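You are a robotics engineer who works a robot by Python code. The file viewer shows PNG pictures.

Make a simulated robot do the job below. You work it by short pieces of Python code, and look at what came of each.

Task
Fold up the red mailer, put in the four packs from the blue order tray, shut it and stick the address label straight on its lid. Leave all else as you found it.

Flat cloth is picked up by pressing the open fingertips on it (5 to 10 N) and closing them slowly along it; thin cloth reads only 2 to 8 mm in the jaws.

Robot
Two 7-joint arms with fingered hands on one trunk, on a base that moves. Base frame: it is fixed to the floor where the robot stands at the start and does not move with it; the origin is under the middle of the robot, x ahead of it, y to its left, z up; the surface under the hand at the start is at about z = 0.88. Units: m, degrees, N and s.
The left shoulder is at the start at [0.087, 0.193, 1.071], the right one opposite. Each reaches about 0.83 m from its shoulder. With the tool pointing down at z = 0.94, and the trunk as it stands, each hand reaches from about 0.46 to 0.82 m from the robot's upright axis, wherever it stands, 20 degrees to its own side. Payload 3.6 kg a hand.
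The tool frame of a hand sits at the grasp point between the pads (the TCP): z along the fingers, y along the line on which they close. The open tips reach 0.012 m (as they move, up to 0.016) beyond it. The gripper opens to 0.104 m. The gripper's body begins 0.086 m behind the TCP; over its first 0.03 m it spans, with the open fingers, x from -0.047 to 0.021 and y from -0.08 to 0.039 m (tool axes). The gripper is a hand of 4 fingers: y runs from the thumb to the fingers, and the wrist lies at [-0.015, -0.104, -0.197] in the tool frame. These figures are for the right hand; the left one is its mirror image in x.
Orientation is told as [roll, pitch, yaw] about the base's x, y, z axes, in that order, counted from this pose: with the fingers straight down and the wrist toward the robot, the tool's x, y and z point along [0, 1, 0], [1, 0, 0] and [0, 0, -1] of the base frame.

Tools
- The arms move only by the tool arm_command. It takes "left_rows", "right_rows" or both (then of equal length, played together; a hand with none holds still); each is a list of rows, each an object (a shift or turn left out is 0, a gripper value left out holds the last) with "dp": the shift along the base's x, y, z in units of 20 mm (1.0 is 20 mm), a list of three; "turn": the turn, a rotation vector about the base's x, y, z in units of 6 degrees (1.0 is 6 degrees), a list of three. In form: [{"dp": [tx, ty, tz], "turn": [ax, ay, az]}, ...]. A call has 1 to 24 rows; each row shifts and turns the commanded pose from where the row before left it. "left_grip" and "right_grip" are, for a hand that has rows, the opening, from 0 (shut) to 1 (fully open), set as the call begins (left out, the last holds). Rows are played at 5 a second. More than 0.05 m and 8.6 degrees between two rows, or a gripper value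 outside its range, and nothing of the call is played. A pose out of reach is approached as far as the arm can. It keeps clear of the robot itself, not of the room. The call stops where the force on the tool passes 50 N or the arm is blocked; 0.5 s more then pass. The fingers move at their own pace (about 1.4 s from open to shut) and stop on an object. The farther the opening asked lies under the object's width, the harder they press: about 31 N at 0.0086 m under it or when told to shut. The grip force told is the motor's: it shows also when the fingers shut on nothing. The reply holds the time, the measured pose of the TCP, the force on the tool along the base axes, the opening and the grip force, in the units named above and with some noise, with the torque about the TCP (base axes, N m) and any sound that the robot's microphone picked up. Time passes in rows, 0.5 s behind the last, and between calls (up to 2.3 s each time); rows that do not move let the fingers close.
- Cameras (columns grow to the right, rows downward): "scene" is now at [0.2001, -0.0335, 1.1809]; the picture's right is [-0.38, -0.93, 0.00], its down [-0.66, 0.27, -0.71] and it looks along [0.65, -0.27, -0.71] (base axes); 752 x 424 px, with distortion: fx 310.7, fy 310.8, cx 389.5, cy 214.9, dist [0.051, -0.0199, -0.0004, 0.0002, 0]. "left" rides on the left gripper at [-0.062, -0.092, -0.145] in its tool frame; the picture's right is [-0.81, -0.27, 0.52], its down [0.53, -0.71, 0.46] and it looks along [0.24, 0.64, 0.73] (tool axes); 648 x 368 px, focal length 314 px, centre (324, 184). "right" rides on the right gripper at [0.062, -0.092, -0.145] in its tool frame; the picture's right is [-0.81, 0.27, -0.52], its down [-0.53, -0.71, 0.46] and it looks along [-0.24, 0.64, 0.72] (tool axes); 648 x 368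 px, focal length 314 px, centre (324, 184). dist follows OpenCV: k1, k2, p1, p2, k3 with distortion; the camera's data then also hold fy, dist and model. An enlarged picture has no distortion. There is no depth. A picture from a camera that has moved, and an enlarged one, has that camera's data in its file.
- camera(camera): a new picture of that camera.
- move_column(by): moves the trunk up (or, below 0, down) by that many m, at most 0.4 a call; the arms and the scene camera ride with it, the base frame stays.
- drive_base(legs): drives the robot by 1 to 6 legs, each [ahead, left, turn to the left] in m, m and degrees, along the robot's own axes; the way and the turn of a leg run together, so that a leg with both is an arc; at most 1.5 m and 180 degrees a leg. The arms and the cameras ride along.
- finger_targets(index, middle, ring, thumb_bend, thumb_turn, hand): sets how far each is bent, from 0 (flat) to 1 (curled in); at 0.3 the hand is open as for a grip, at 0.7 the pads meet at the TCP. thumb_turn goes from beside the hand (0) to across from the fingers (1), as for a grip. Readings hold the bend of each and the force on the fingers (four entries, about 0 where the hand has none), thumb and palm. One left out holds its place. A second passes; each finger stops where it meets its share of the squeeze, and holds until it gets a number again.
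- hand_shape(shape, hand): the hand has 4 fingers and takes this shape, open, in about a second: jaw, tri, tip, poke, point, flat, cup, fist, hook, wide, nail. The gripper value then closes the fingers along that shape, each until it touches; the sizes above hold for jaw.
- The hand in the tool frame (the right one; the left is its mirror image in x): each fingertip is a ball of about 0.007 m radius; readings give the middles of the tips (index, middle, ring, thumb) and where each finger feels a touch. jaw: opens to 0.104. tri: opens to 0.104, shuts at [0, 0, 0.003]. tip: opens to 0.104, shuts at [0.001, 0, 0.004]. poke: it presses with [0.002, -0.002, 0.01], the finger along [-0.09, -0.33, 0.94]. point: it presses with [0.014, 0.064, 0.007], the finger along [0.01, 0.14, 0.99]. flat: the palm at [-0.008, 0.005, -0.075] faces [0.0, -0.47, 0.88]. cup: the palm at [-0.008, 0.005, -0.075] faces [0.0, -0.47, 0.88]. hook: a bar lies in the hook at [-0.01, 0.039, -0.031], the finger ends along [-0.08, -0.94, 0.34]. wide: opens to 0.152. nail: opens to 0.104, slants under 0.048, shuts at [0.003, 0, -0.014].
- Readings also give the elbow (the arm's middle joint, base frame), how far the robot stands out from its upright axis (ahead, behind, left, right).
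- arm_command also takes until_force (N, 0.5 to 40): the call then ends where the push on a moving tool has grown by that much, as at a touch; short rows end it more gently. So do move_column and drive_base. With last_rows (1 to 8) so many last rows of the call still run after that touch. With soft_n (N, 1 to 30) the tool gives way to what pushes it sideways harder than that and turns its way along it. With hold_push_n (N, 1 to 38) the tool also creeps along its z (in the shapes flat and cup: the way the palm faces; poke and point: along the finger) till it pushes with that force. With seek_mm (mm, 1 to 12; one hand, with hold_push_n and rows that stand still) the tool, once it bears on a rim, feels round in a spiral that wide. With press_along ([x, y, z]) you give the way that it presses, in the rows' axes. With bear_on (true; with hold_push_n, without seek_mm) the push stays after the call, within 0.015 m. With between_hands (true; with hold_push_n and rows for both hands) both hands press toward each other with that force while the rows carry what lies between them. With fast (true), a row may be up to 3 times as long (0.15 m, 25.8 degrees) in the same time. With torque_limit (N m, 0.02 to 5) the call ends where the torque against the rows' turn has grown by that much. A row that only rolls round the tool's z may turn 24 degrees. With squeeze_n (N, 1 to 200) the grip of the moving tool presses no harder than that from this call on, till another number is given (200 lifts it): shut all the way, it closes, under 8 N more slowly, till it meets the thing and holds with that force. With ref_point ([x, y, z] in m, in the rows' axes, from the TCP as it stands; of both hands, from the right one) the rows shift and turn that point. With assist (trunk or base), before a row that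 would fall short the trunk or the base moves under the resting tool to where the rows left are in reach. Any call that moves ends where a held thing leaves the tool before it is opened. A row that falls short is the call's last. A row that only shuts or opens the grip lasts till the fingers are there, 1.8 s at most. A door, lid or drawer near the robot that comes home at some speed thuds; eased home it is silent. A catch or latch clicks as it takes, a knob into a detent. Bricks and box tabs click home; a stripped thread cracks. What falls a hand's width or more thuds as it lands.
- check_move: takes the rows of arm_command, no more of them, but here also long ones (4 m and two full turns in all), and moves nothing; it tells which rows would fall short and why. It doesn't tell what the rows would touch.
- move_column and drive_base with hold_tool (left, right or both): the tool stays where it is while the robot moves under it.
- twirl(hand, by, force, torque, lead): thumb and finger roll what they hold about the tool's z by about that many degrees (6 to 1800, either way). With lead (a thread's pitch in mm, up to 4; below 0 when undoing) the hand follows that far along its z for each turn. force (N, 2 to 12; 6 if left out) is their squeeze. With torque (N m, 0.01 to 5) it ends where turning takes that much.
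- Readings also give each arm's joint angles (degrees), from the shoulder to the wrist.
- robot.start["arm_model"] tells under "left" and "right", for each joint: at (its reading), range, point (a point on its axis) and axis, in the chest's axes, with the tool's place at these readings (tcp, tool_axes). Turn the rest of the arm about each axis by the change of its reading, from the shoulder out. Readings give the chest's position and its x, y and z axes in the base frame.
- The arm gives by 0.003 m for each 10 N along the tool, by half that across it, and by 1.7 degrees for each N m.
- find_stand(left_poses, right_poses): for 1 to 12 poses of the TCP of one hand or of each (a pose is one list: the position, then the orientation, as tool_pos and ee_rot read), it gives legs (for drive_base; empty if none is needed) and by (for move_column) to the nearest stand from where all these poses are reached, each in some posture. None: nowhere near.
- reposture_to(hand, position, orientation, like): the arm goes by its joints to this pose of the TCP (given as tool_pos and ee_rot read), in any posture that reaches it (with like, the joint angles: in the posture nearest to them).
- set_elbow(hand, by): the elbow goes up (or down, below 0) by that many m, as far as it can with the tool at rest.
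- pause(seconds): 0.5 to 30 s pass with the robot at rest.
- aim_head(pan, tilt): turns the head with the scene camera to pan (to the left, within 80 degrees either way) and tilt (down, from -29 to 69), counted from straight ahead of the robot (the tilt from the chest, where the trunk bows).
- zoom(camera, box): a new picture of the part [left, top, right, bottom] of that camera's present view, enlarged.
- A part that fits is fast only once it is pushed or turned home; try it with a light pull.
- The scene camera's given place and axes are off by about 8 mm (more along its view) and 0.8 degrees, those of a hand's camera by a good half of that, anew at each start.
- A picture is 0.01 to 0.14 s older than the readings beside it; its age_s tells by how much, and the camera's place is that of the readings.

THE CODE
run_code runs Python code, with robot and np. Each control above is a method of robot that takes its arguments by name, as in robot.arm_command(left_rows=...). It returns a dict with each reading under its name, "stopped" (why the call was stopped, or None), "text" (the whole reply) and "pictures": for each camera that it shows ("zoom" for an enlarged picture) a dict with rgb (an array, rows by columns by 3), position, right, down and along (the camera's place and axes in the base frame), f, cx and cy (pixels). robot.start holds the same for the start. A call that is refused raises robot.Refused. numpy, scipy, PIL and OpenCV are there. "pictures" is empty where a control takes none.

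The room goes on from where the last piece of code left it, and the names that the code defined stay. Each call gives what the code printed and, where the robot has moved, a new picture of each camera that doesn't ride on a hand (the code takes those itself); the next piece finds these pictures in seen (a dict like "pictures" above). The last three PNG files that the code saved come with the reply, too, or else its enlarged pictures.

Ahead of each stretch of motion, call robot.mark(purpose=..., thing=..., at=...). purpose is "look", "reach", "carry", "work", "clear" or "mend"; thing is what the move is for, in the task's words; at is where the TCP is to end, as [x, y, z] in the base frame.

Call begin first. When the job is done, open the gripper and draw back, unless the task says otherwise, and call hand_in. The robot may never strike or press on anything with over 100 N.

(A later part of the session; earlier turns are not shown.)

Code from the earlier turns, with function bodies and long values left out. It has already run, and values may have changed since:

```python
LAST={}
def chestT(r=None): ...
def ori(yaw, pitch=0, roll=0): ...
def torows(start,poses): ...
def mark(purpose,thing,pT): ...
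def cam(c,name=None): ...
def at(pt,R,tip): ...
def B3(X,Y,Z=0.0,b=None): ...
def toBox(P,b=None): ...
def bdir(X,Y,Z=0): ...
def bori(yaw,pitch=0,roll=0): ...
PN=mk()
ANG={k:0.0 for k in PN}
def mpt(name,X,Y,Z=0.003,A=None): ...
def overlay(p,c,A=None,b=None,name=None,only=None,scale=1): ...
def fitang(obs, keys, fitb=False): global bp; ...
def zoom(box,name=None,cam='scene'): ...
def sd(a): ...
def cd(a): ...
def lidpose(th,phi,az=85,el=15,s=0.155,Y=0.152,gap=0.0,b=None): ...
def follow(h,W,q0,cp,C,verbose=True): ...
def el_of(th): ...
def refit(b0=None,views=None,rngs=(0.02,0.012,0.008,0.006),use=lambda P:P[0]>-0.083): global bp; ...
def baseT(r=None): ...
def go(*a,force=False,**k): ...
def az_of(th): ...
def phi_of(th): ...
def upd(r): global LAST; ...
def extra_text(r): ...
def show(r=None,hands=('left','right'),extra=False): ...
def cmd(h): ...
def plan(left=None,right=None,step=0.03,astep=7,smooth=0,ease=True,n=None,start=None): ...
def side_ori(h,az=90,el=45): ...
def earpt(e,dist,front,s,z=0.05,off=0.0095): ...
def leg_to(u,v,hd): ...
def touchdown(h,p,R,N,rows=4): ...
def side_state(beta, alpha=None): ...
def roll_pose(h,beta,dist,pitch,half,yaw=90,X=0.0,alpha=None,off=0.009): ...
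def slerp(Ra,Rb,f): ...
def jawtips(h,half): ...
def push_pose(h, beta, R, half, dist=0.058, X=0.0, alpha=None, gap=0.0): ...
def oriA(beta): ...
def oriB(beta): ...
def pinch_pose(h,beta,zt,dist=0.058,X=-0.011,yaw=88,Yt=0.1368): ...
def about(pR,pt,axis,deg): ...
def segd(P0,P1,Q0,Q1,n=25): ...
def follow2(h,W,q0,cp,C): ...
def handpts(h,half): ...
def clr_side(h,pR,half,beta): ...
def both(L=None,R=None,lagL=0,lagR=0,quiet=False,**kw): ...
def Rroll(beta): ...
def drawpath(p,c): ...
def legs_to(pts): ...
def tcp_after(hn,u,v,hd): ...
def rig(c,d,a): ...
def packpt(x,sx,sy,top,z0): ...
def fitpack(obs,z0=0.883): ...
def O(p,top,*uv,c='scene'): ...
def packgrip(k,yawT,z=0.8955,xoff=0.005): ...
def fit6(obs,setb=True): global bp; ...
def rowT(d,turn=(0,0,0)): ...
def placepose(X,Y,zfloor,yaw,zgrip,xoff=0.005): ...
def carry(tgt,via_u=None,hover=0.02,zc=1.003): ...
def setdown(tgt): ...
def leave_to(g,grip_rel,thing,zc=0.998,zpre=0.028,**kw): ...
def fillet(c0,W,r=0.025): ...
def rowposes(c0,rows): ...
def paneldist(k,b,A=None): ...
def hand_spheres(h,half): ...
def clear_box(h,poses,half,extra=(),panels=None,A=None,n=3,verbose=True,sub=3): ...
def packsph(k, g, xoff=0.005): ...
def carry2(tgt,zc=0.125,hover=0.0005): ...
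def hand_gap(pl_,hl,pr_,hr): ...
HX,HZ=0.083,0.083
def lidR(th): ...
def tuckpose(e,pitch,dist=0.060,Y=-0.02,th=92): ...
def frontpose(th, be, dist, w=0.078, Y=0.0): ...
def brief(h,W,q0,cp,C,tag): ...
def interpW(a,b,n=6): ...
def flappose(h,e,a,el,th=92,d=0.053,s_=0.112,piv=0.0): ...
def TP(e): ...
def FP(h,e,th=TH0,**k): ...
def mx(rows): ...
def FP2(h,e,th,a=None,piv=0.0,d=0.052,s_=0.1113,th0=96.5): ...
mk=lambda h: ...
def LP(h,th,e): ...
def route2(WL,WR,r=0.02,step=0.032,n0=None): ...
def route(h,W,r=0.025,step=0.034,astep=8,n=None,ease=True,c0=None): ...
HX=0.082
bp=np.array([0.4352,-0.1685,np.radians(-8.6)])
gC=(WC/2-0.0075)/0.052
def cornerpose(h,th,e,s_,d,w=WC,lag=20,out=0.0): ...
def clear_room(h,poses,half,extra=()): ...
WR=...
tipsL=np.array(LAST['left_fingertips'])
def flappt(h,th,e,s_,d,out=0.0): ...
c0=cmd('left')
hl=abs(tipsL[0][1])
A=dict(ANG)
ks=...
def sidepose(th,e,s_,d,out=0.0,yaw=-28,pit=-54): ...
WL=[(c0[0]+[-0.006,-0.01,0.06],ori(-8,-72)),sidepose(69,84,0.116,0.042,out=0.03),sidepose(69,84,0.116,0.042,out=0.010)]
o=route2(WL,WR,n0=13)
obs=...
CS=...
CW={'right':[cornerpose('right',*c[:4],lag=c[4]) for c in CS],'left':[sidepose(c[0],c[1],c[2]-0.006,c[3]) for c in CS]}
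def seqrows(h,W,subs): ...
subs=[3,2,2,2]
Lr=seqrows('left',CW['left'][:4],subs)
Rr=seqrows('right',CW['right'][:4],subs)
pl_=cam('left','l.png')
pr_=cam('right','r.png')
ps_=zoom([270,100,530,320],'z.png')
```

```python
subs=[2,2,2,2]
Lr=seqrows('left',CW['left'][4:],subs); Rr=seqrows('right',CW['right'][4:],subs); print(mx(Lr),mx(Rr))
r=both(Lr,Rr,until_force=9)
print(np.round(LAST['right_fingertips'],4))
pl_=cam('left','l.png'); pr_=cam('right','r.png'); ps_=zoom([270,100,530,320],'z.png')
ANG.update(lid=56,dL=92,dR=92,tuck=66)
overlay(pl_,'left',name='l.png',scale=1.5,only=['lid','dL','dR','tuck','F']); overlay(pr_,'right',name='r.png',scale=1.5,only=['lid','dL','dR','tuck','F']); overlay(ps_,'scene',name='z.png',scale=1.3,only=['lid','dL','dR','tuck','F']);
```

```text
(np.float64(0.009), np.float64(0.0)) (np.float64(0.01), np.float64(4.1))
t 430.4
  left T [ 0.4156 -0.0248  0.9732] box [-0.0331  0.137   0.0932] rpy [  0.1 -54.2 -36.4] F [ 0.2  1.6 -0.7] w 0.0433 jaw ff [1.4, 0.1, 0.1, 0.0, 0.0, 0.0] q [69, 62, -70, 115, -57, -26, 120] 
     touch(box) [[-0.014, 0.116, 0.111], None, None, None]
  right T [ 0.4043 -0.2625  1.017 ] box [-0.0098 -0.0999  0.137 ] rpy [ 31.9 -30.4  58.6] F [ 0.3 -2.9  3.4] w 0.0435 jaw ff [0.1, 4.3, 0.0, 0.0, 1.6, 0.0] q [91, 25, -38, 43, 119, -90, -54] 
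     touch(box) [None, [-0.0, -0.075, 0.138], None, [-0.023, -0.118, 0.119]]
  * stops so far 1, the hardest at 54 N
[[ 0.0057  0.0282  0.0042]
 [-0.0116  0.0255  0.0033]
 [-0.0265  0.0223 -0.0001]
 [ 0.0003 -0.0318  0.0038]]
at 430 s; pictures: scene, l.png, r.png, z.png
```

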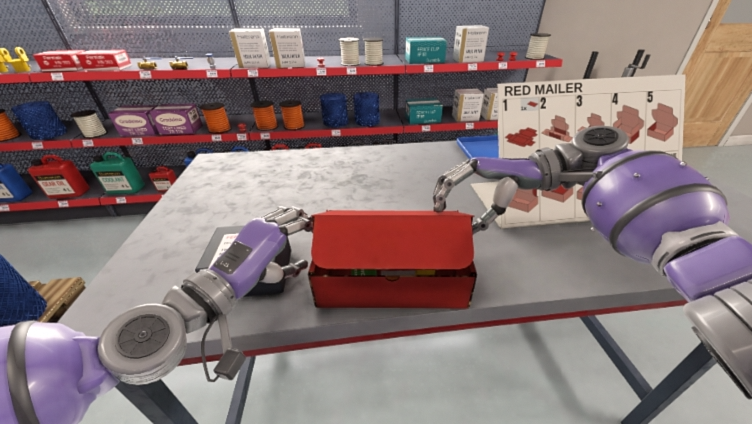

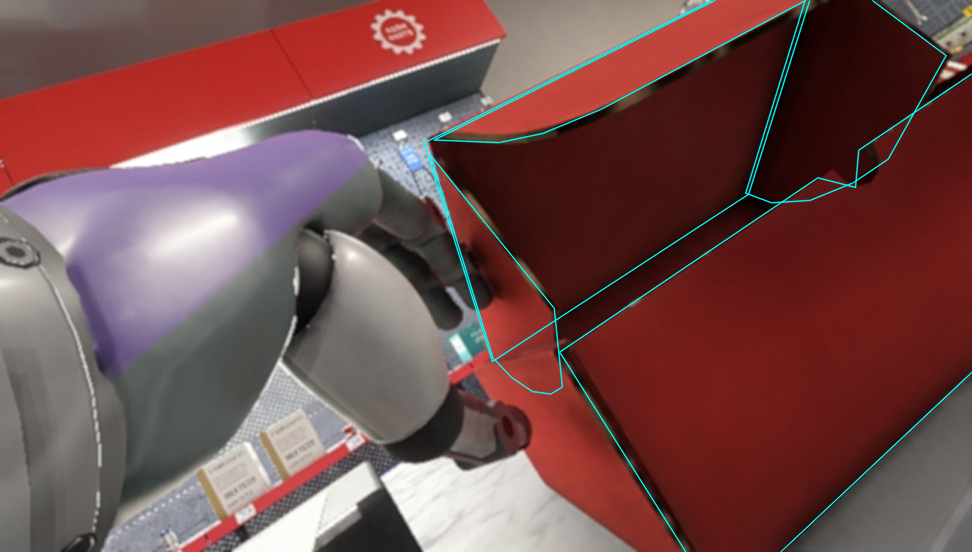

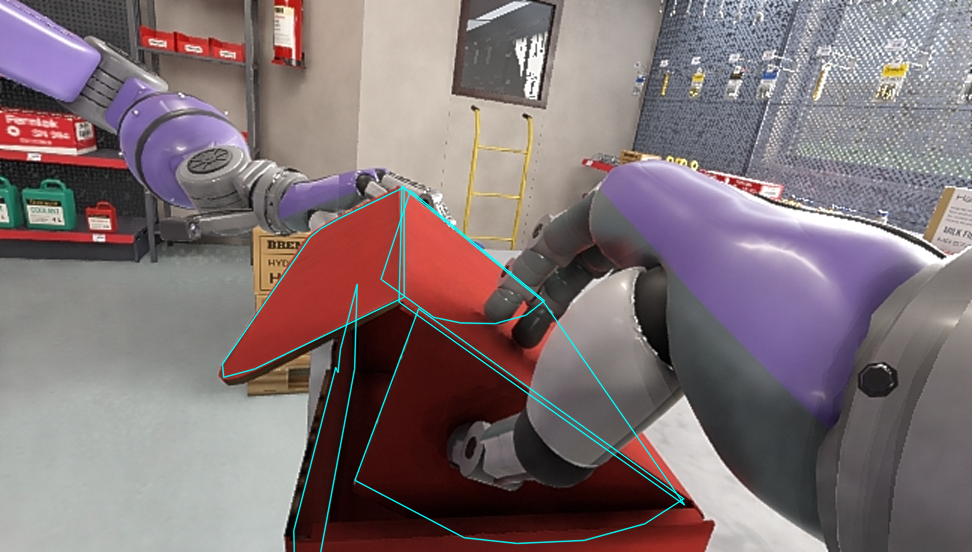

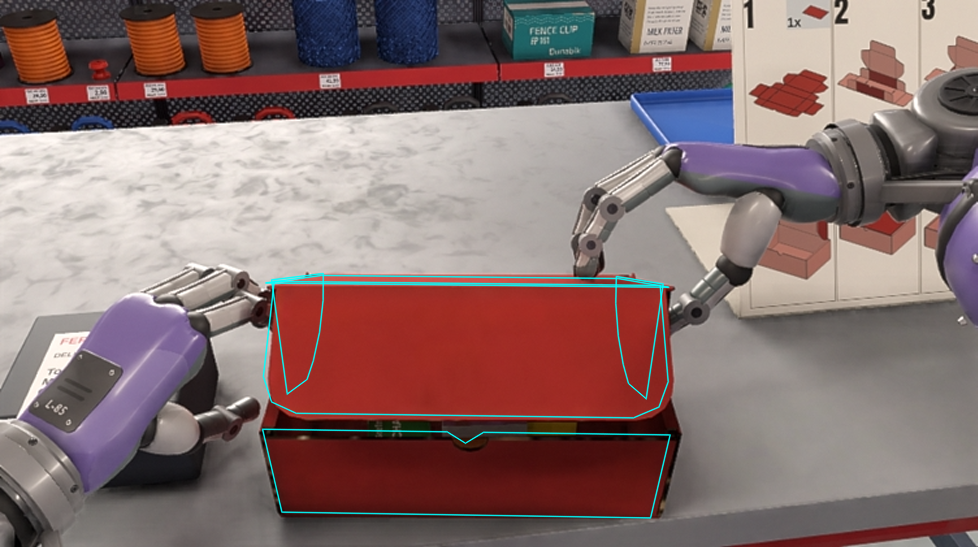

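```python
def tuckpose(th,be,dist,out=0.0,Y=0.012,yaw=-10,pit=-54):
    t=np.array([-cd(th),0,sd(th)]); cr=np.array([HX,0,HZ])+0.159*t
    t2=np.array([-cd(th-be),0,sd(th-be)]); n2=np.array([sd(th-be),0,cd(th-be)])
    Rb=ori(yaw,pit); P=cr+dist*t2+[0,Y,0]; p=P-Rb@tipsL[1]
    gap=min((p+Rb@tp-cr)@n2 for tp in tipsL[:3]); p=p+n2*(0.0085+out-gap)
    return B3(*p),bori(yaw,pit)
def report(h,pl,half,A,k=4,ks_=None):
    S_=hand_spheres(h,half); b=np.array([toBox(pl[0]+pl[1]@np.array(t)) for _,t,_ in S_]); rr=np.array([r for *_,r in S_]); kk=ks_ or ks
    D=np.array([paneldist(k_,b,A)-rr for k_ in kk]); idx=np.argsort(D.min(0))[:k]
    return [(S_[j][0],kk[D[:,j].argmin()],round(D[:,j].min()*1000)) for j in idx]
c0=cmd('left'); ANG['F']=86
WL=[(c0[0]+bdir(-0.02,0.016,0.016),bori(-26,-54)),tuckpose(34,66,0.055,0.022,Y=0.125,yaw=-20),tuckpose(34,66,0.055,0.022,Y=0.04,yaw=-12),tuckpose(34,66,0.055,0.006)]
Lr,Lp=route('left',WL,r=0.02,step=0.026); print(len(Lr),mx(Lr))
clear_box('left',Lp,hl); clear_room('left',Lp,hl)
TS=[(34,75,0.055),(34,85,0.055),(34,95,0.055),(34,102,0.055),(34,107,0.055)]
TW=[tuckpose(*c) for c in TS]
for c,pl in zip(TS,TW):
    A=dict(ANG); A.update(lid=90-c[0],tuck=c[1]); print(c,toBox(pl[0]).round(3),report('left',pl,hl,A),'tip',mpt('tuck',0.398,0,0.0,A).round(4))
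print('front wall top inner',mpt('F',min(x for x,y in PN['F'][3]),0.05,0.003).round(4))
Tr=torows(Lp[-1],[q for a,b in zip([Lp[-1]]+TW[:-1],TW) for q in interpW(a,b,2 if a is Lp[-1] else 1)])
print(robot.check_move(left_rows=Lr+Tr)['text'])
cp,C=chestT(); qL=follow('left',Lp[1:]+TW,LAST['left_joint angles'],cp,C)
```

```text
11 (np.float64(0.024), np.float64(2.2))
 clear: 1:dL/i 3 2:dL/i 9 3:dL/i 10 4:tuck/i 4 5:tuck/i 4 6:tuck/i 16 7:tuck/m 21 8:tuck/m 21 9:tuck/m 20 10:tuck/m 11 11:tuck/m 5
 room left {'disp': (0.027, 0.0, 'thb2'), 'label': (0.031, 0.0, 'thb3'), 'table': (0.061, 0.0, 'thb'), 'card': (0.304, 11.0, 'i')}
(34, 75, 0.055) [-0.119  0.005  0.121] [('m', 'tuck', -1), ('r', 'tuck', 1), ('i', 'tuck', 1), ('r2', 'tuck', 20)] tip [-0.1087  0.      0.1232]
(34, 85, 0.055) [-0.113  0.005  0.113] [('m', 'tuck', -1), ('r', 'tuck', 1), ('i', 'tuck', 2), ('r2', 'tuck', 18)] tip [-0.0993  0.      0.1138]
(34, 95, 0.055) [-0.106  0.005  0.107] [('m', 'tuck', -1), ('r', 'tuck', 1), ('i', 'tuck', 2), ('r2', 'tuck', 16)] tip [-0.0885  0.      0.1062]
(34, 102, 0.055) [-0.1    0.005  0.103] [('m', 'tuck', -1), ('r', 'tuck', 1), ('i', 'tuck', 2), ('r2', 'tuck', 14)] tip [-0.0802  0.      0.102 ]
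(34, 107, 0.055) [-0.096  0.005  0.1  ] [('m', 'tuck', -1), ('r', 'tuck', 0), ('i', 'tuck', 2), ('r2', 'tuck', 13)] tip [-0.074   0.      0.0997]
front wall top inner [-0.0857  0.05    0.0829]
left hand would fall short: row 6 (row 6: joint 4 at its end (1 is at the shoulder); short by 0.006 m and 1.0 degrees; another posture of the arm reaches the last pose; with assist the robot looks for a place from which the rows are in reach)
left fingertips at the last pose, as now bent (base frame): [[0.265, -0.28, 1.001], [0.276, -0.267, 1.001], [0.284, -0.253, 1.004], [0.241, -0.252, 0.954]]
[ 0.408 -0.017  0.98 ] err 0.0mm 0.0 m26 [ 67  65 -68 118 -54 -27 118] el [0.07 0.35 1.08] wr [0.24 0.12 1.01]
[ 0.39  -0.008  0.993] err 0.0mm 0.0 m20 [ 66  68 -67 124 -49 -30 113] el [0.06 0.36 1.09] wr [0.21 0.13 1.02]
[ 0.369 -0.013  1.002] err 0.0mm 0.0 m14 [ 65  70 -67 130 -44 -36 107] el [0.05 0.37 1.09] wr [0.19 0.12 1.03]
[ 0.347 -0.017  1.012] err 0.0mm 0.0 m 8 [ 63  70 -67 136 -41 -41 102] el [0.05 0.37 1.1 ] wr [0.17 0.11 1.04]
[ 0.326 -0.023  1.021] err 0.4mm 0.0 m 3 [ 62  70 -67 141 -39 -47  98] el [0.05 0.37 1.09] wr [0.14 0.1  1.05]
[ 0.311 -0.039  1.027] err 14.6mm 1.8 m 3 [ 61  65 -68 141 -40 -52  95] el [0.06 0.36 1.07] wr [0.13 0.08 1.04]
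[ 0.307 -0.063  1.027] err 16.7mm 1.8 m 3 [ 62  57 -70 141 -39 -59  88] el [0.08 0.33 1.04] wr [0.13 0.04 1.04]
[ 0.304 -0.086  1.027] err 14.2mm 1.4 m 3 [ 63  49 -71 141 -38 -67  81] el [0.09 0.3  1.02] wr [0.12 0.01 1.05]
[ 0.301 -0.11   1.026] err 6.5mm 0.6 m 3 [ 62  41 -71 141 -38 -74  74] el [0.1  0.26 0.99] wr [ 0.1  -0.02  1.05]
[ 0.303 -0.132  1.018] err 0.0mm 0.0 m 5 [ 60  35 -71 139 -40 -77  70] el [0.1  0.23 0.97] wr [ 0.1  -0.05  1.05]
[ 0.305 -0.142  1.014] err 0.0mm 0.0 m 7 [ 58  32 -69 137 -41 -76  68] el [0.1  0.22 0.96] wr [ 0.1  -0.06  1.05]
[ 0.312 -0.143  1.001] err 0.0mm 0.0 m10 [ 56  32 -68 134 -43 -73  69] el [0.09 0.22 0.95] wr [ 0.11 -0.06  1.03]
[ 0.318 -0.144  0.993] err 0.0mm 0.0 m12 [ 54  31 -67 132 -43 -71  70] el [0.09 0.22 0.95] wr [ 0.11 -0.06  1.02]
[ 0.325 -0.145  0.987] err 0.0mm 0.0 m14 [ 53  31 -65 130 -44 -69  70] el [0.08 0.22 0.95] wr [ 0.12 -0.06  1.02]
[ 0.33  -0.146  0.983] err 0.0mm 0.0 m15 [ 52  30 -64 129 -44 -67  70] el [0.08 0.21 0.94] wr [ 0.13 -0.06  1.01]
[ 0.334 -0.147  0.98 ] err 0.0mm 0.0 m16 [ 52  30 -63 128 -44 -65  70] el [0.08 0.21 0.94] wr [ 0.13 -0.06  1.01]
at 430 s; pictures: scene
```

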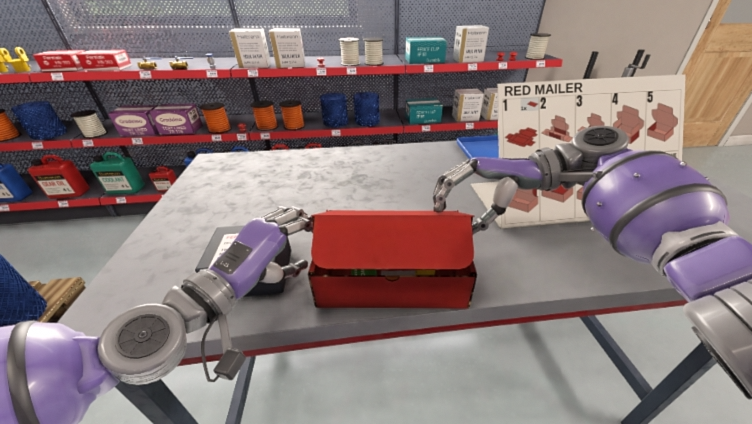

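```python
WL=[(c0[0]+bdir(-0.025,0.018,0.016),bori(-28,-58)),tuckpose(34,66,0.05,0.018,Y=0.148,yaw=-28,pit=-66),tuckpose(34,66,0.052,0.018,Y=0.05,yaw=-22,pit=-66),tuckpose(34,66,0.055,0.005,yaw=-16,pit=-62)]
Lr,Lp=route('left',WL,r=0.02,step=0.026); print(len(Lr),mx(Lr))
clear_box('left',Lp,hl); clear_room('left',Lp,hl)
TS=[(34,71,0.055,-61),(34,78,0.055,-60),(34,86,0.055,-59),(34,94,0.055,-58),(34,101,0.055,-57),(34,105,0.055,-56)]
TW=[tuckpose(*c[:3],yaw=-16,pit=c[3]) for c in TS]
for c,pl in zip(TS,TW):
    A=dict(ANG); A.update(lid=90-c[0],tuck=c[1]); print(c,toBox(pl[0]).round(3),report('left',pl,hl,A),'tip',mpt('tuck',0.398,0,0.0,A).round(4))
Tr=torows(Lp[-1],TW); print(mx(Tr))
print(robot.check_move(left_rows=Lr+Tr)['text'])
cp,C=chestT(); qL=follow('left',Lp[1:]+TW,LAST['left_joint angles'],cp,C)
```

```text
11 (np.float64(0.024), np.float64(4.0))
 clear: 1:dL/i 3 2:dL/i 11 3:dL/i 17 4:tuck/i 19 5:tuck/i 19 6:tuck/m 19 7:tuck/r 17 8:tuck/r 17 9:tuck/r 15 10:tuck/m 8 11:tuck/m 4
 room left {'disp': (0.027, 0.0, 'thb2'), 'label': (0.031, 0.5, 'thb3'), 'table': (0.061, 0.0, 'thb'), 'card': (0.304, 11.0, 'i')}
(34, 71, 0.055, -61) [-0.119  0.006  0.122] [('m', 'tuck', -1), ('r', 'tuck', 0), ('i', 'tuck', 2), ('r2', 'tuck', 19)] tip [-0.1119  0.      0.1274]
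(34, 78, 0.055, -60) [-0.115  0.006  0.116] [('m', 'tuck', -1), ('r', 'tuck', 0), ('i', 'tuck', 3), ('r2', 'tuck', 18)] tip [-0.106   0.      0.1202]
(34, 86, 0.055, -59) [-0.111  0.007  0.111] [('m', 'tuck', -1), ('r', 'tuck', 0), ('i', 'tuck', 3), ('r2', 'tuck', 17)] tip [-0.0983  0.      0.1129]
(34, 94, 0.055, -58) [-0.106  0.007  0.106] [('r', 'tuck', -1), ('m', 'tuck', 0), ('i', 'tuck', 4), ('r2', 'tuck', 15)] tip [-0.0896  0.      0.1068]
(34, 101, 0.055, -57) [-0.101  0.007  0.102] [('r', 'tuck', 0), ('m', 'tuck', 0), ('i', 'tuck', 4), ('r2', 'tuck', 14)] tip [-0.0814  0.      0.1025]
(34, 105, 0.055, -56) [-0.098  0.007  0.101] [('r', 'tuck', 0), ('m', 'tuck', 0), ('i', 'tuck', 5), ('r2', 'tuck', 13)] tip [-0.0765  0.      0.1005]
(np.float64(0.009), np.float64(1.0))
every row is in reach
left fingertips at the last pose, as now bent (base frame): [[0.261, -0.277, 1.002], [0.273, -0.266, 1.002], [0.283, -0.253, 1.005], [0.242, -0.249, 0.954]]
[ 0.407 -0.017  0.979] err 0.0mm 0.0 m27 [ 65  64 -66 117 -61 -26 123] el [0.07 0.35 1.07] wr [0.24 0.13 1.  ]
[ 0.389 -0.005  0.991] err 0.0mm 0.0 m24 [ 59  68 -61 120 -68 -28 129] el [0.05 0.36 1.08] wr [0.22 0.14 1.01]
[ 0.368 -0.003  1.002] err 0.0mm 0.0 m19 [ 54  70 -59 125 -71 -31 130] el [0.04 0.37 1.08] wr [0.2  0.14 1.01]
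[ 0.346 -0.003  1.013] err 0.0mm 0.0 m15 [ 50  72 -58 129 -75 -35 132] el [0.03 0.38 1.09] wr [0.18 0.14 1.01]
[ 0.327 -0.012  1.022] err 0.0mm 0.0 m11 [ 48  72 -58 133 -75 -39 128] el [0.02 0.38 1.08] wr [0.15 0.13 1.01]
[ 0.321 -0.035  1.023] err 0.0mm 0.0 m 9 [ 47  66 -58 135 -69 -41 117] el [0.03 0.36 1.06] wr [0.15 0.1  1.01]
[ 0.317 -0.059  1.022] err 0.0mm 0.0 m 9 [ 47  60 -58 135 -63 -43 106] el [0.04 0.34 1.03] wr [0.14 0.07 1.01]
[ 0.313 -0.083  1.022] err 0.0mm 0.0 m 8 [ 48  54 -60 136 -60 -46  97] el [0.05 0.32 1.01] wr [0.13 0.05 1.01]
[ 0.31  -0.107  1.019] err 0.0mm 0.0 m 9 [ 48  47 -61 135 -56 -50  88] el [0.05 0.29 0.98] wr [0.12 0.01 1.01]
[ 0.308 -0.131  1.013] err 0.0mm 0.0 m10 [ 49  39 -63 134 -53 -56  79] el [0.06 0.26 0.96] wr [ 0.11 -0.02  1.01]
[ 0.308 -0.141  1.01 ] err 0.0mm 0.0 m11 [ 48  36 -63 133 -52 -58  75] el [0.06 0.24 0.95] wr [ 0.11 -0.04  1.01]
[ 0.312 -0.142  1.002] err 0.0mm 0.0 m12 [ 48  35 -62 132 -52 -57  75] el [0.06 0.24 0.95] wr [ 0.11 -0.04  1.01]
[ 0.315 -0.142  0.996] err 0.0mm 0.0 m12 [ 47  35 -61 132 -50 -56  75] el [0.06 0.24 0.94] wr [ 0.12 -0.04  1.  ]
[ 0.32  -0.143  0.991] err 0.0mm 0.0 m13 [ 47  35 -61 131 -49 -56  74] el [0.06 0.24 0.94] wr [ 0.12 -0.04  1.  ]
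[ 0.325 -0.143  0.986] err 0.0mm 0.0 m14 [ 47  34 -60 130 -48 -55  74] el [0.06 0.24 0.94] wr [ 0.13 -0.04  1.  ]
[ 0.329 -0.144  0.982] err 0.0mm 0.0 m15 [ 48  34 -59 129 -46 -54  73] el [0.06 0.24 0.94] wr [ 0.13 -0.04  1.  ]
[ 0.332 -0.144  0.981] err 0.0mm 0.0 m15 [ 48  34 -59 129 -44 -55  71] el [0.06 0.23 0.94] wr [ 0.14 -0.04  1.  ]
at 430 s; pictures: scene
```

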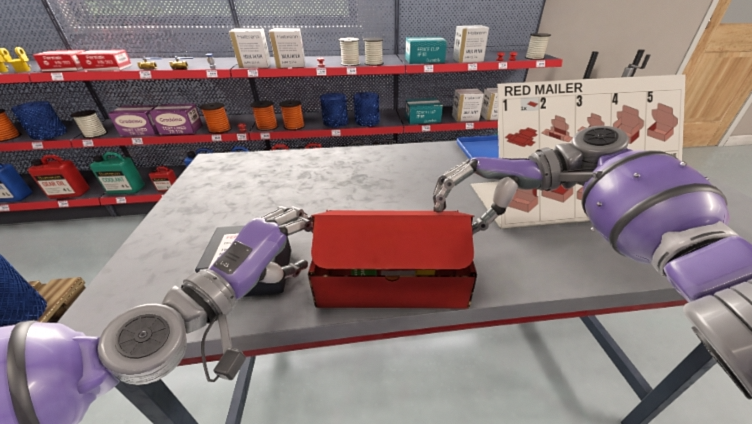

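```python
mark('reach','tuck flap of the mailer',Lp[-1][0])
r=both(Lr,None)
if not r['stopped']:
    TW[-1]=tuckpose(34,104,0.055,yaw=-16,pit=-56)
    mark('work','tuck flap of the mailer',TW[-1][0])
    r=both(torows(cmd('left'),TW),None,until_force=10)
pl_=cam('left','l.png'); pr_=cam('right','r.png'); ps_=zoom([270,100,530,320],'z.png')
ANG.update(tuck=103)
O=['lid','dL','dR','tuck','F']
overlay(pl_,'left',name='l.png',scale=1.5,only=O); overlay(pr_,'right',name='r.png',scale=1.5,only=O); overlay(ps_,'scene',name='z.png',scale=1.3,only=O);
```

```text
t 433.1
  left T [ 0.3065 -0.1426  1.0099] box [-0.124   0.0046  0.1299] rpy [ -0.7 -61.8 -23.8] F [ 0.3 -1.2  0.5] w 0.0433 jaw ff [0.0, 0.1, 0.1, 0.0, 0.0, 0.0] q [59, 39, -74, 133, -52, -66, 82] 
  right T [ 0.4041 -0.2621  1.0166] box [-0.0101 -0.0994  0.1366] rpy [ 31.9 -30.3  58.6] F [-0.5 -2.2  2.4] w 0.0431 jaw ff [0.0, 2.4, 0.1, 0.1, 2.1, 0.0] q [91, 25, -39, 43, 119, -90, -54] 
     touch(box) [None, [-0.0, -0.075, 0.137], None, [-0.022, -0.117, 0.118]]
  * stops so far 1, the hardest at 54 N
t 435.2
  left T [ 0.3301 -0.1428  0.9824] box [-0.1006  0.0079  0.1024] rpy [  0.4 -56.3 -24.5] F [-3.   1.2  1.9] w 0.0433 jaw ff [0.1, 1.2, 2.0, 0.0, 0.0, 0.1] q [61, 38, -74, 128, -45, -64, 82] 
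     touch(box) [None, [-0.073, 0.016, 0.118], [-0.07, 0.032, 0.122], None]
  right T [ 0.4031 -0.2626  1.0175] box [-0.011  -0.1001  0.1375] rpy [ 31.9 -30.2  58.6] F [ 0.2 -1.2 -0.7] w 0.0419 jaw ff [0.1, 0.4, 0.1, 0.0, 1.0, 0.0] q [91, 24, -39, 43, 118, -90, -55] 
     touch(box) [None, [-0.002, -0.075, 0.138], None, [-0.022, -0.116, 0.119]]
  * stops so far 1, the hardest at 54 N
at 435 s; pictures: scene, l.png, r.png, z.png
```

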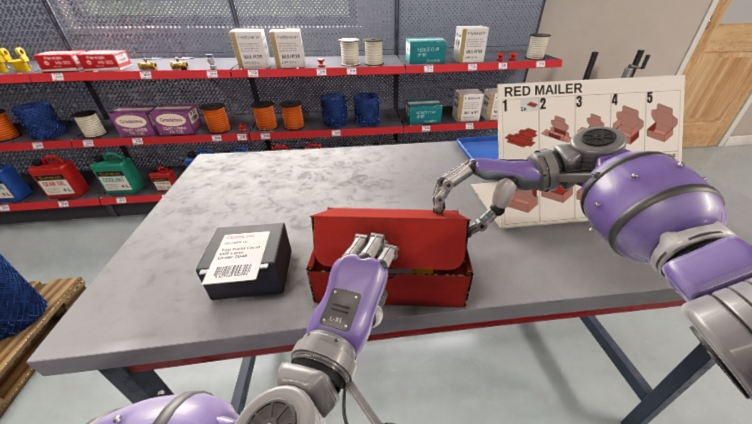

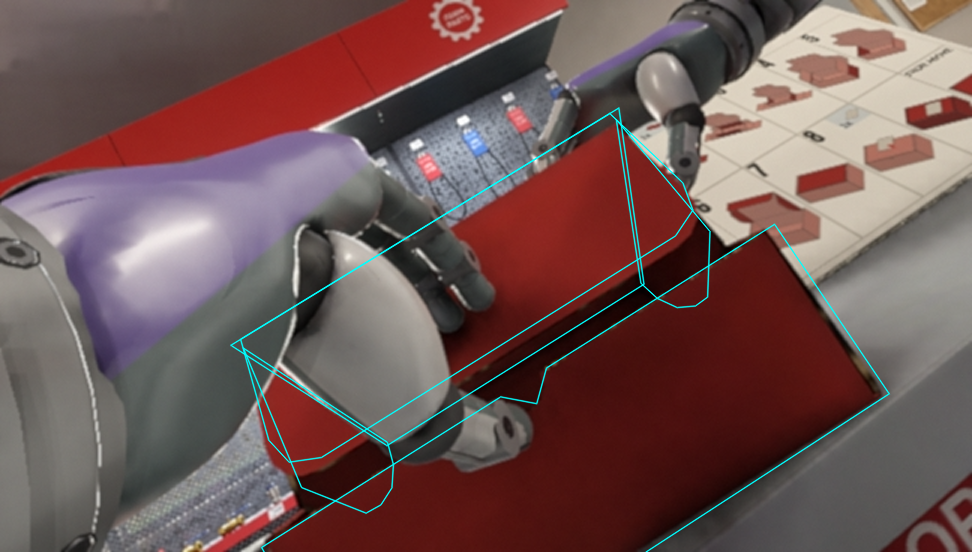

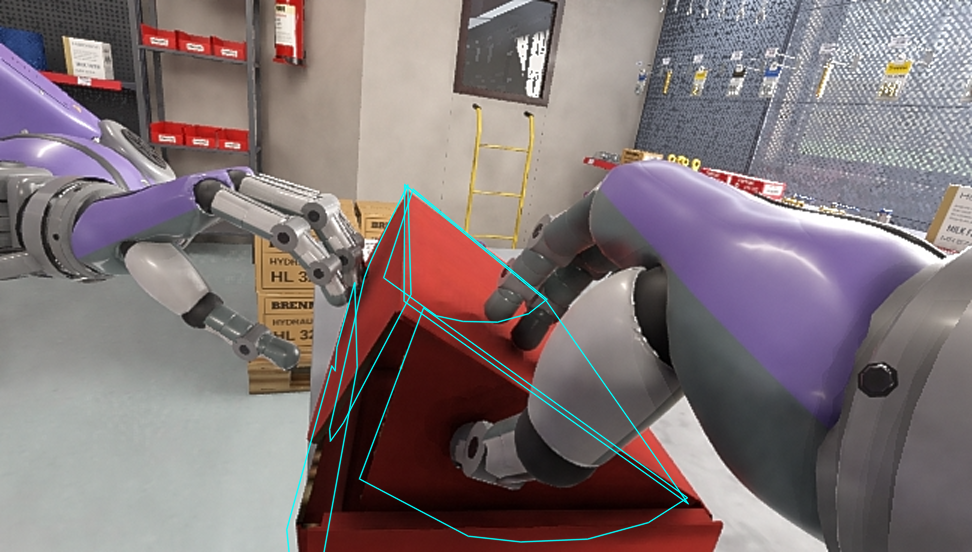

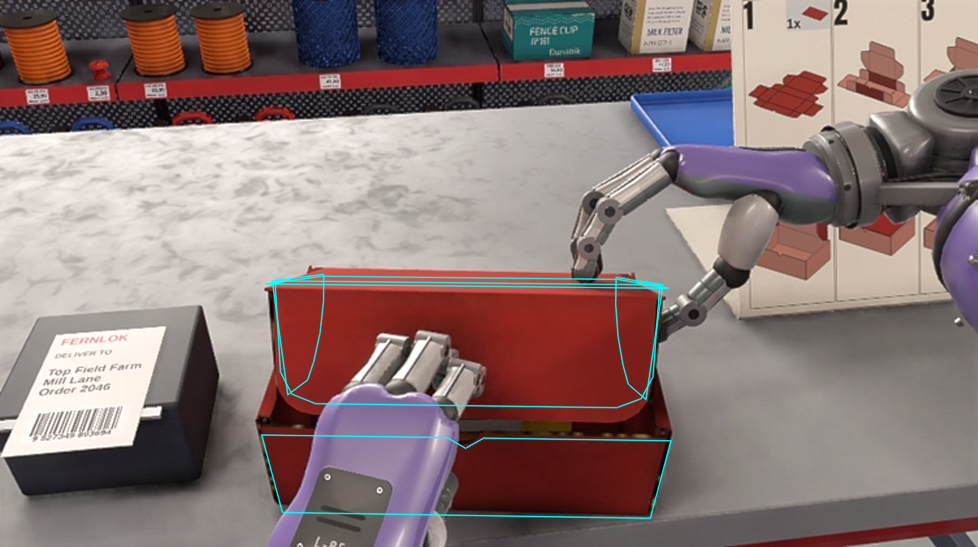

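```python
zl=zoom([150,40,648,368],'l.png',cam='left'); zr=zoom([150,100,500,368],'r.png',cam='right'); zs=zoom([295,195,495,315],'z.png')
print(zl['rgb'].shape,zr['rgb'].shape,zs['rgb'].shape); print(PN['F'],PN['B'])
```

```text
(368, 648, 3) (368, 648, 3) (421, 752, 3)
('floor', (-0.0815, 0), (-1, 0), [(-0.0815, -0.123), (-0.163, -0.123), (-0.163, -0.011), (-0.153, 0), (-0.163, 0.011), (-0.163, 0.123), (-0.0815, 0.123)]) ('floor', (0.0815, 0), (1, 0), [(0.0815, -0.123), (0.163, -0.123), (0.163, 0.123), (0.0815, 0.123)])
at 435 s; pictures: l.png, r.png, z.png
```

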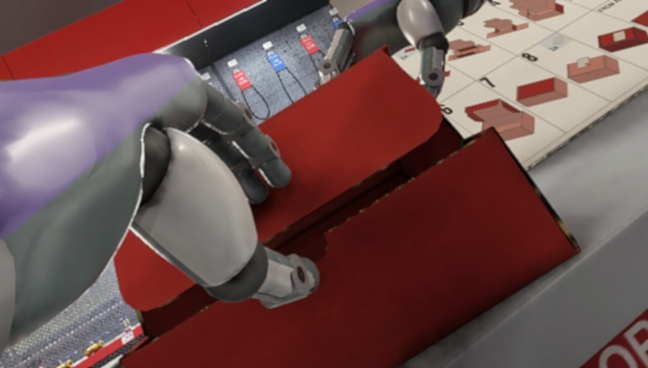

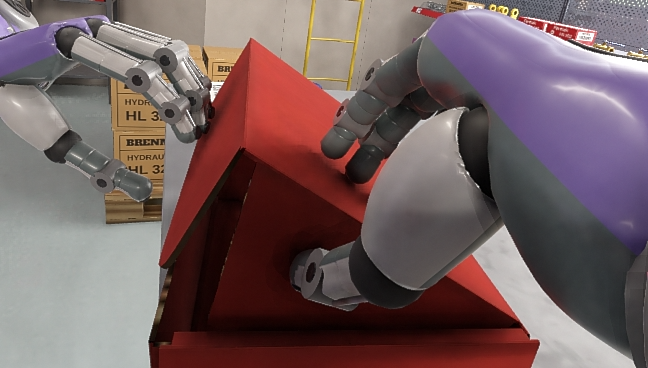

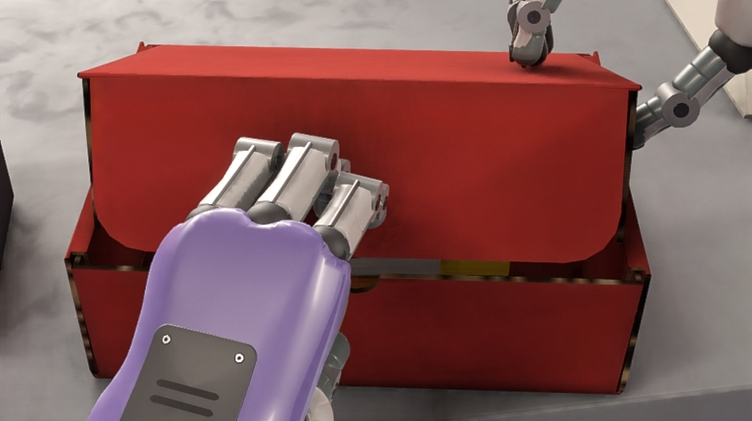

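```python
bp_old=bp.copy()
oS=[(zs,'scene','lid',0.322,0.1145,0,77,75),(zs,'scene','lid',0.322,-0.1145,0,641,87),(zs,'scene','F',-0.0815,0.123,0,96,378),(zs,'scene','F',-0.0815,-0.123,0,620,394),(zs,'scene','F',-0.163,0.123,0,70,267),(zs,'scene','F',-0.163,-0.123,0,645,285),(zs,'scene','tuck',0.398,-0.088,0,570,262),(zs,'scene','lid',0.163,0.1145,0,148,46),(zs,'scene','lid',0.163,-0.1145,0,592,56)]
oH=[(zl,'left','lid',0.322,-0.1145,0,386,47),(zl,'left','F',-0.163,-0.123,0,492,128),(zl,'left','F',-0.0815,-0.123,0,579,250),(zl,'left','F',-0.163,0.123,0,122,358),(zl,'left','tuck',0.392,-0.104,0,436,133),(zl,'left','tuck',0.392,0.104,0,135,310),
 (zr,'right','lid',0.322,0.1145,0,250,38),(zr,'right','lid',0.322,-0.1145,0,244,149),(zr,'right','tuck',0.396,-0.097,0,160,265),(zr,'right','F',-0.163,-0.123,0,149,341),(zr,'right','B',0.163,-0.123,0,539,341)]
for nm,ob in (('scene',oS),('hand',oH),('all',oS+oH)):
    print(nm); fitang(ob,['lid','tuck','F'],fitb=True)
    print(' tip outer',mpt('tuck',0.398,0,0.0).round(4),'wall top inner',mpt('F',-0.163,0.05,0.003).round(4))
fitang(oH,['lid','tuck','F'],fitb=True)
show()
overlay(zl,'left',name='l.png',scale=1.5,only=O); overlay(zr,'right',name='r.png',scale=1.5,only=O); overlay(zs,'scene',name='z.png',scale=1.3,only=O);
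```

```text
scene
blank [ 0.4324 -0.1657] -9.39
{'lid': np.float64(59.4), 'tuck': np.float64(98.0), 'F': np.float64(88.3)} res [ 1.  -0.3  0.1 -0.2  1.2  1.5 -0.9  1.6  0.7  0.4 -0.2 -0.2 -1.5  0.6
  4.1 -0.4 -4.5 -0.8]
 tip outer [-0.0859  0.      0.0944] wall top inner [-0.0824  0.05    0.083 ]
hand
blank [ 0.4375 -0.1656] -10.71
{'lid': np.float64(59.9), 'tuck': np.float64(96.5), 'F': np.float64(87.1)} res [-1.2 -1.2 -1.2 -0.1 -1.3  3.2 -0.8  0.6  6.8 -9.3  2.1  3.6  6.   0.9
  1.5  1.2  3.1  1.9 -0.1 -2.9 -4.6 -1.2]
 tip outer [-0.0878  0.      0.0937] wall top inner [-0.0842  0.05    0.083 ]
all
blank [ 0.4365 -0.1654] -10.21
{'lid': np.float64(59.8), 'tuck': np.float64(96.9), 'F': np.float64(87.3)} res [ 0.7 -1.8 -1.5 -0.4  0.7 -1.3 -2.5  0.4  0.  -1.7 -1.8 -0.6 -3.2  0.2
  4.7 -2.  -4.6 -1.5 -0.8 -1.7 -0.4 -0.7 -0.3  2.6 -1.3  1.2  7.5 -9.9
  1.9  3.6  4.4  0.6  1.6  1.3  3.3  2.7  0.2 -1.7 -5.2 -2.1]
 tip outer [-0.0873  0.      0.0937] wall top inner [-0.0839  0.05    0.083 ]
blank [ 0.4375 -0.1656] -10.71
{'lid': np.float64(59.9), 'tuck': np.float64(96.5), 'F': np.float64(87.1)} res [-1.2 -1.2 -1.2 -0.1 -1.3  3.2 -0.8  0.6  6.8 -9.3  2.1  3.6  6.   0.9
  1.5  1.2  3.1  1.9 -0.1 -2.9 -4.6 -1.2]
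t 435.2
  left T [ 0.3301 -0.1428  0.9824] box [-0.1098  0.0025  0.1024] rpy [  0.4 -56.3 -24.5] F [-3.   1.2  1.9] w 0.0433 jaw ff [0.1, 1.2, 2.0, 0.0, 0.0, 0.1] q [61, 38, -74, 128, -45, -64, 82] 
     touch(box) [None, [-0.082, 0.011, 0.118], [-0.08, 0.028, 0.122], None]
  right T [ 0.4031 -0.2626  1.0175] box [-0.0158 -0.1017  0.1375] rpy [ 31.9 -30.2  58.6] F [ 0.2 -1.2 -0.7] w 0.0419 jaw ff [0.1, 0.4, 0.1, 0.0, 1.0, 0.0] q [91, 24, -39, 43, 118, -90, -55] 
     touch(box) [None, [-0.008, -0.076, 0.138], None, [-0.027, -0.119, 0.119]]
  * stops so far 1, the hardest at 54 N
at 435 s; pictures: l.png, r.png, z.png
```

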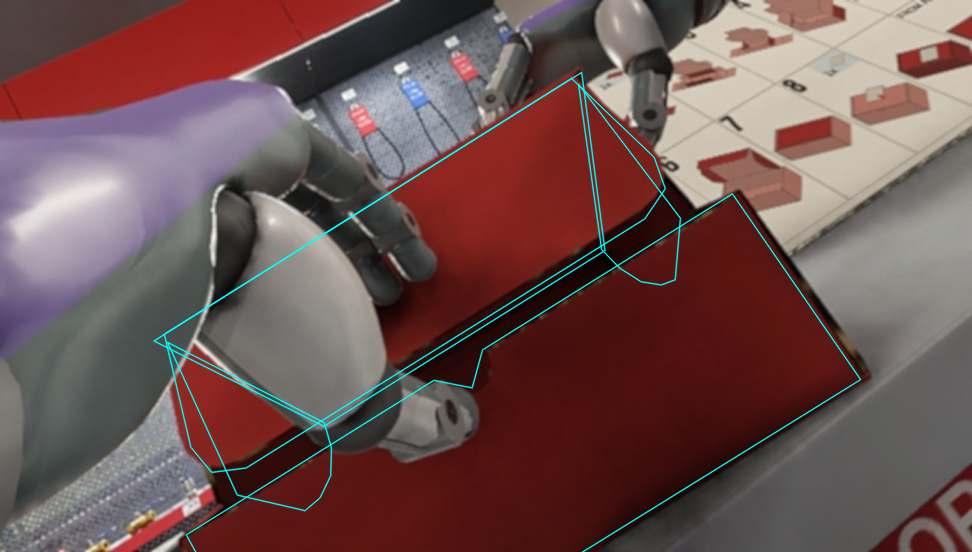

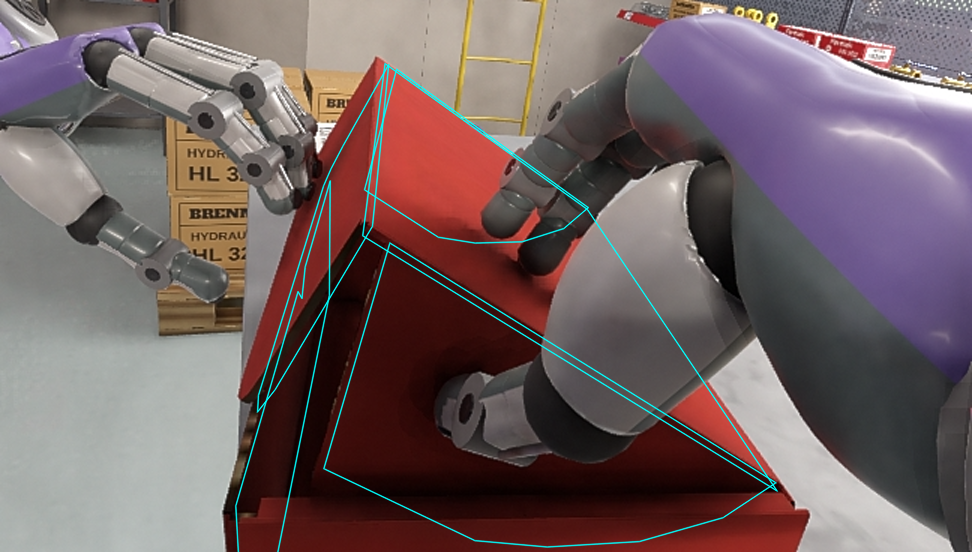

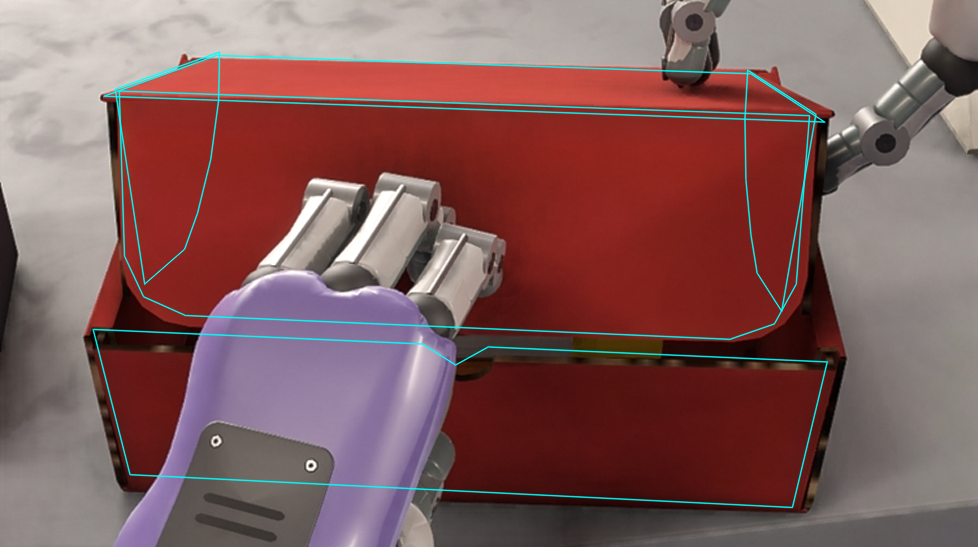

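```python
bp=np.array([0.4360,-0.1655,np.radians(-10.0)])
Lr=[rowT(bdir(0.0027,0,0.0006))]*3; Rr=[rowT(bdir(-0.001,0,0.0004))]*3
r=both(Lr,Rr,until_force=8)
zl=zoom([150,40,648,368],'l.png',cam='left'); zr=zoom([150,100,500,368],'r.png',cam='right'); zs=zoom([295,195,495,315],'z.png')
```

```text
t 436.3
  left T [ 0.3384 -0.1446  0.9834] box [-0.0998  0.0037  0.1034] rpy [  0.3 -56.2 -24.3] F [-3.6  1.2  1.3] w 0.0437 jaw ff [0.0, 1.2, 2.5, 0.0, 0.1, 0.1] q [62, 38, -73, 127, -44, -63, 82] 
     touch(box) [None, [-0.073, 0.013, 0.119], [-0.072, 0.029, 0.121], None]
  right T [ 0.4012 -0.2611  1.0179] box [-0.0177 -0.1002  0.1379] rpy [ 32.  -30.3  58.5] F [ 1.9 -1.2  1.6] w 0.0419 jaw ff [0.0, 2.5, 0.0, 0.0, 0.7, 0.1] q [90, 25, -38, 45, 119, -89, -53] 
     touch(box) [None, [-0.008, -0.073, 0.138], None, [-0.028, -0.117, 0.12]]
  * stops so far 1, the hardest at 54 N
at 436 s; pictures: scene, l.png, r.png, z.png
```

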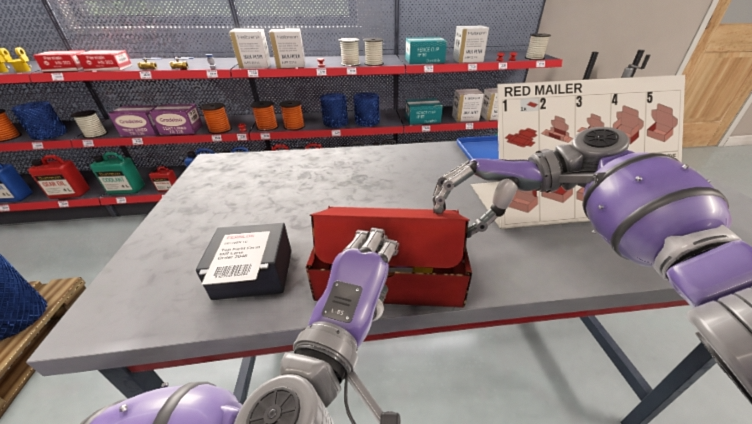

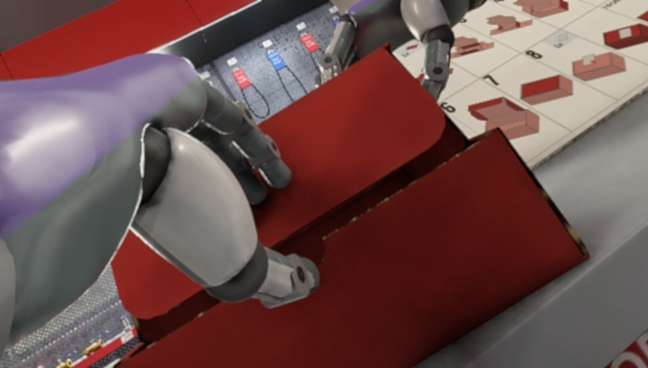

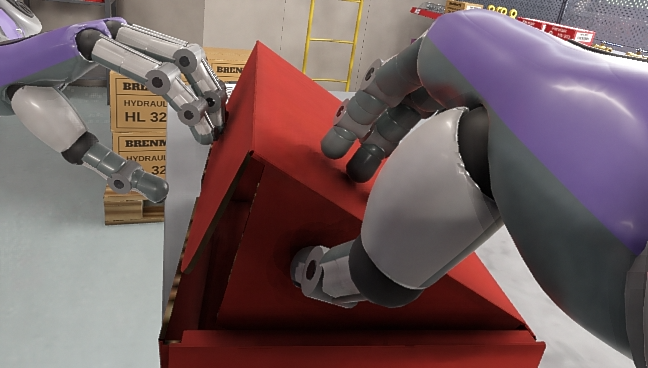

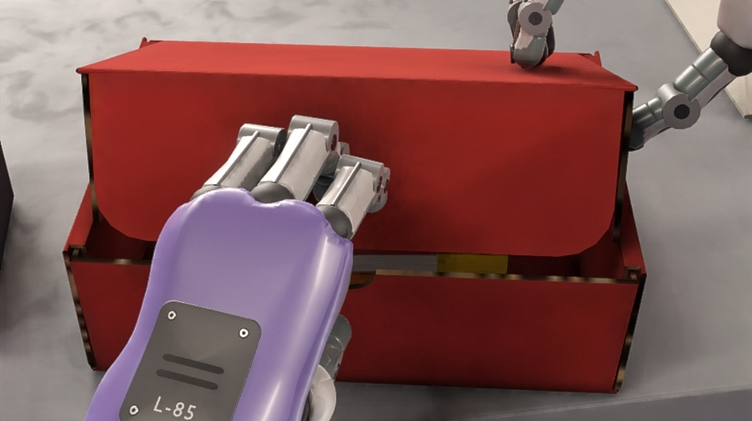

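```python
oS=[(zs,'scene','lid',0.322,0.1145,0,75,71),(zs,'scene','lid',0.322,-0.1145,0,638,88),(zs,'scene','F',-0.0815,0.123,0,93,370),(zs,'scene','F',-0.0815,-0.123,0,616,392),(zs,'scene','F',-0.163,0.123,0,68,261),(zs,'scene','F',-0.163,-0.123,0,641,283),(zs,'scene','tuck',0.398,-0.088,0,566,256)]
oH=[(zl,'left','lid',0.322,-0.1145,0,389,45),(zl,'left','F',-0.163,-0.123,0,499,130),(zl,'left','F',-0.0815,-0.123,0,589,257),(zl,'left','tuck',0.392,-0.104,0,440,137),(zl,'left','tuck',0.392,0.104,0,135,318),
 (zr,'right','lid',0.322,0.1145,0,258,40),(zr,'right','lid',0.322,-0.1145,0,252,152),(zr,'right','tuck',0.396,-0.097,0,179,274),(zr,'right','F',-0.163,-0.123,0,159,340),(zr,'right','B',0.163,-0.123,0,545,341)]
for nm,ob in (('scene',oS),('hand',oH),('all',oS+oH)):
    print(nm); fitang(ob,['lid','tuck','F'],fitb=True)
    print(' tip outer',mpt('tuck',0.398,0,0.0).round(4),'wall top inner',mpt('F',-0.163,0.05,0.003).round(4))
z2=zoom([215,250,325,368],'r.png',cam='right'); z3=zoom([430,240,485,285],'z.png'); z4=zoom([295,240,350,285],'z2.png')
```

```text
scene
blank [ 0.4367 -0.1656] -9.96
{'lid': np.float64(60.1), 'tuck': np.float64(100.5), 'F': np.float64(86.9)} res [ 1.5 -0.1 -0.5 -0.6  1.8  1.1 -1.   0.6  0.8  0.4 -0.3 -0.2 -2.2  0.6]
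 tip outer [-0.083   0.      0.0912] wall top inner [-0.0844  0.05    0.083 ]
hand
blank [ 0.44   -0.1654] -11.16
{'lid': np.float64(60.0), 'tuck': np.float64(100.1), 'F': np.float64(86.7)} res [-1.1 -0.7 -0.8 -0.1 -1.3  3.5  7.1 -7.3  2.6  3.4  3.8  1.8  2.6  1.8
  3.2 -1.  -0.5 -2.3 -5.6 -0.5]
 tip outer [-0.0835  0.      0.0915] wall top inner [-0.0847  0.05    0.083 ]
all
blank [ 0.4393 -0.1652] -10.75
{'lid': np.float64(60.0), 'tuck': np.float64(100.3), 'F': np.float64(86.6)} res [ 1.2 -1.9 -1.7 -1.1  1.3 -0.9 -2.3  0.1  0.1 -1.4 -1.7 -0.4 -3.5 -0.
 -0.8 -0.9 -0.  -0.6 -0.7  2.9  7.7 -7.7  2.3  3.7  2.5  1.6  2.8  2.
  3.3 -0.4 -0.6 -1.4 -6.  -1.4]
 tip outer [-0.0833  0.      0.0915] wall top inner [-0.0848  0.05    0.0829]
at 436 s; pictures: r.png, z.png, z2.png
```

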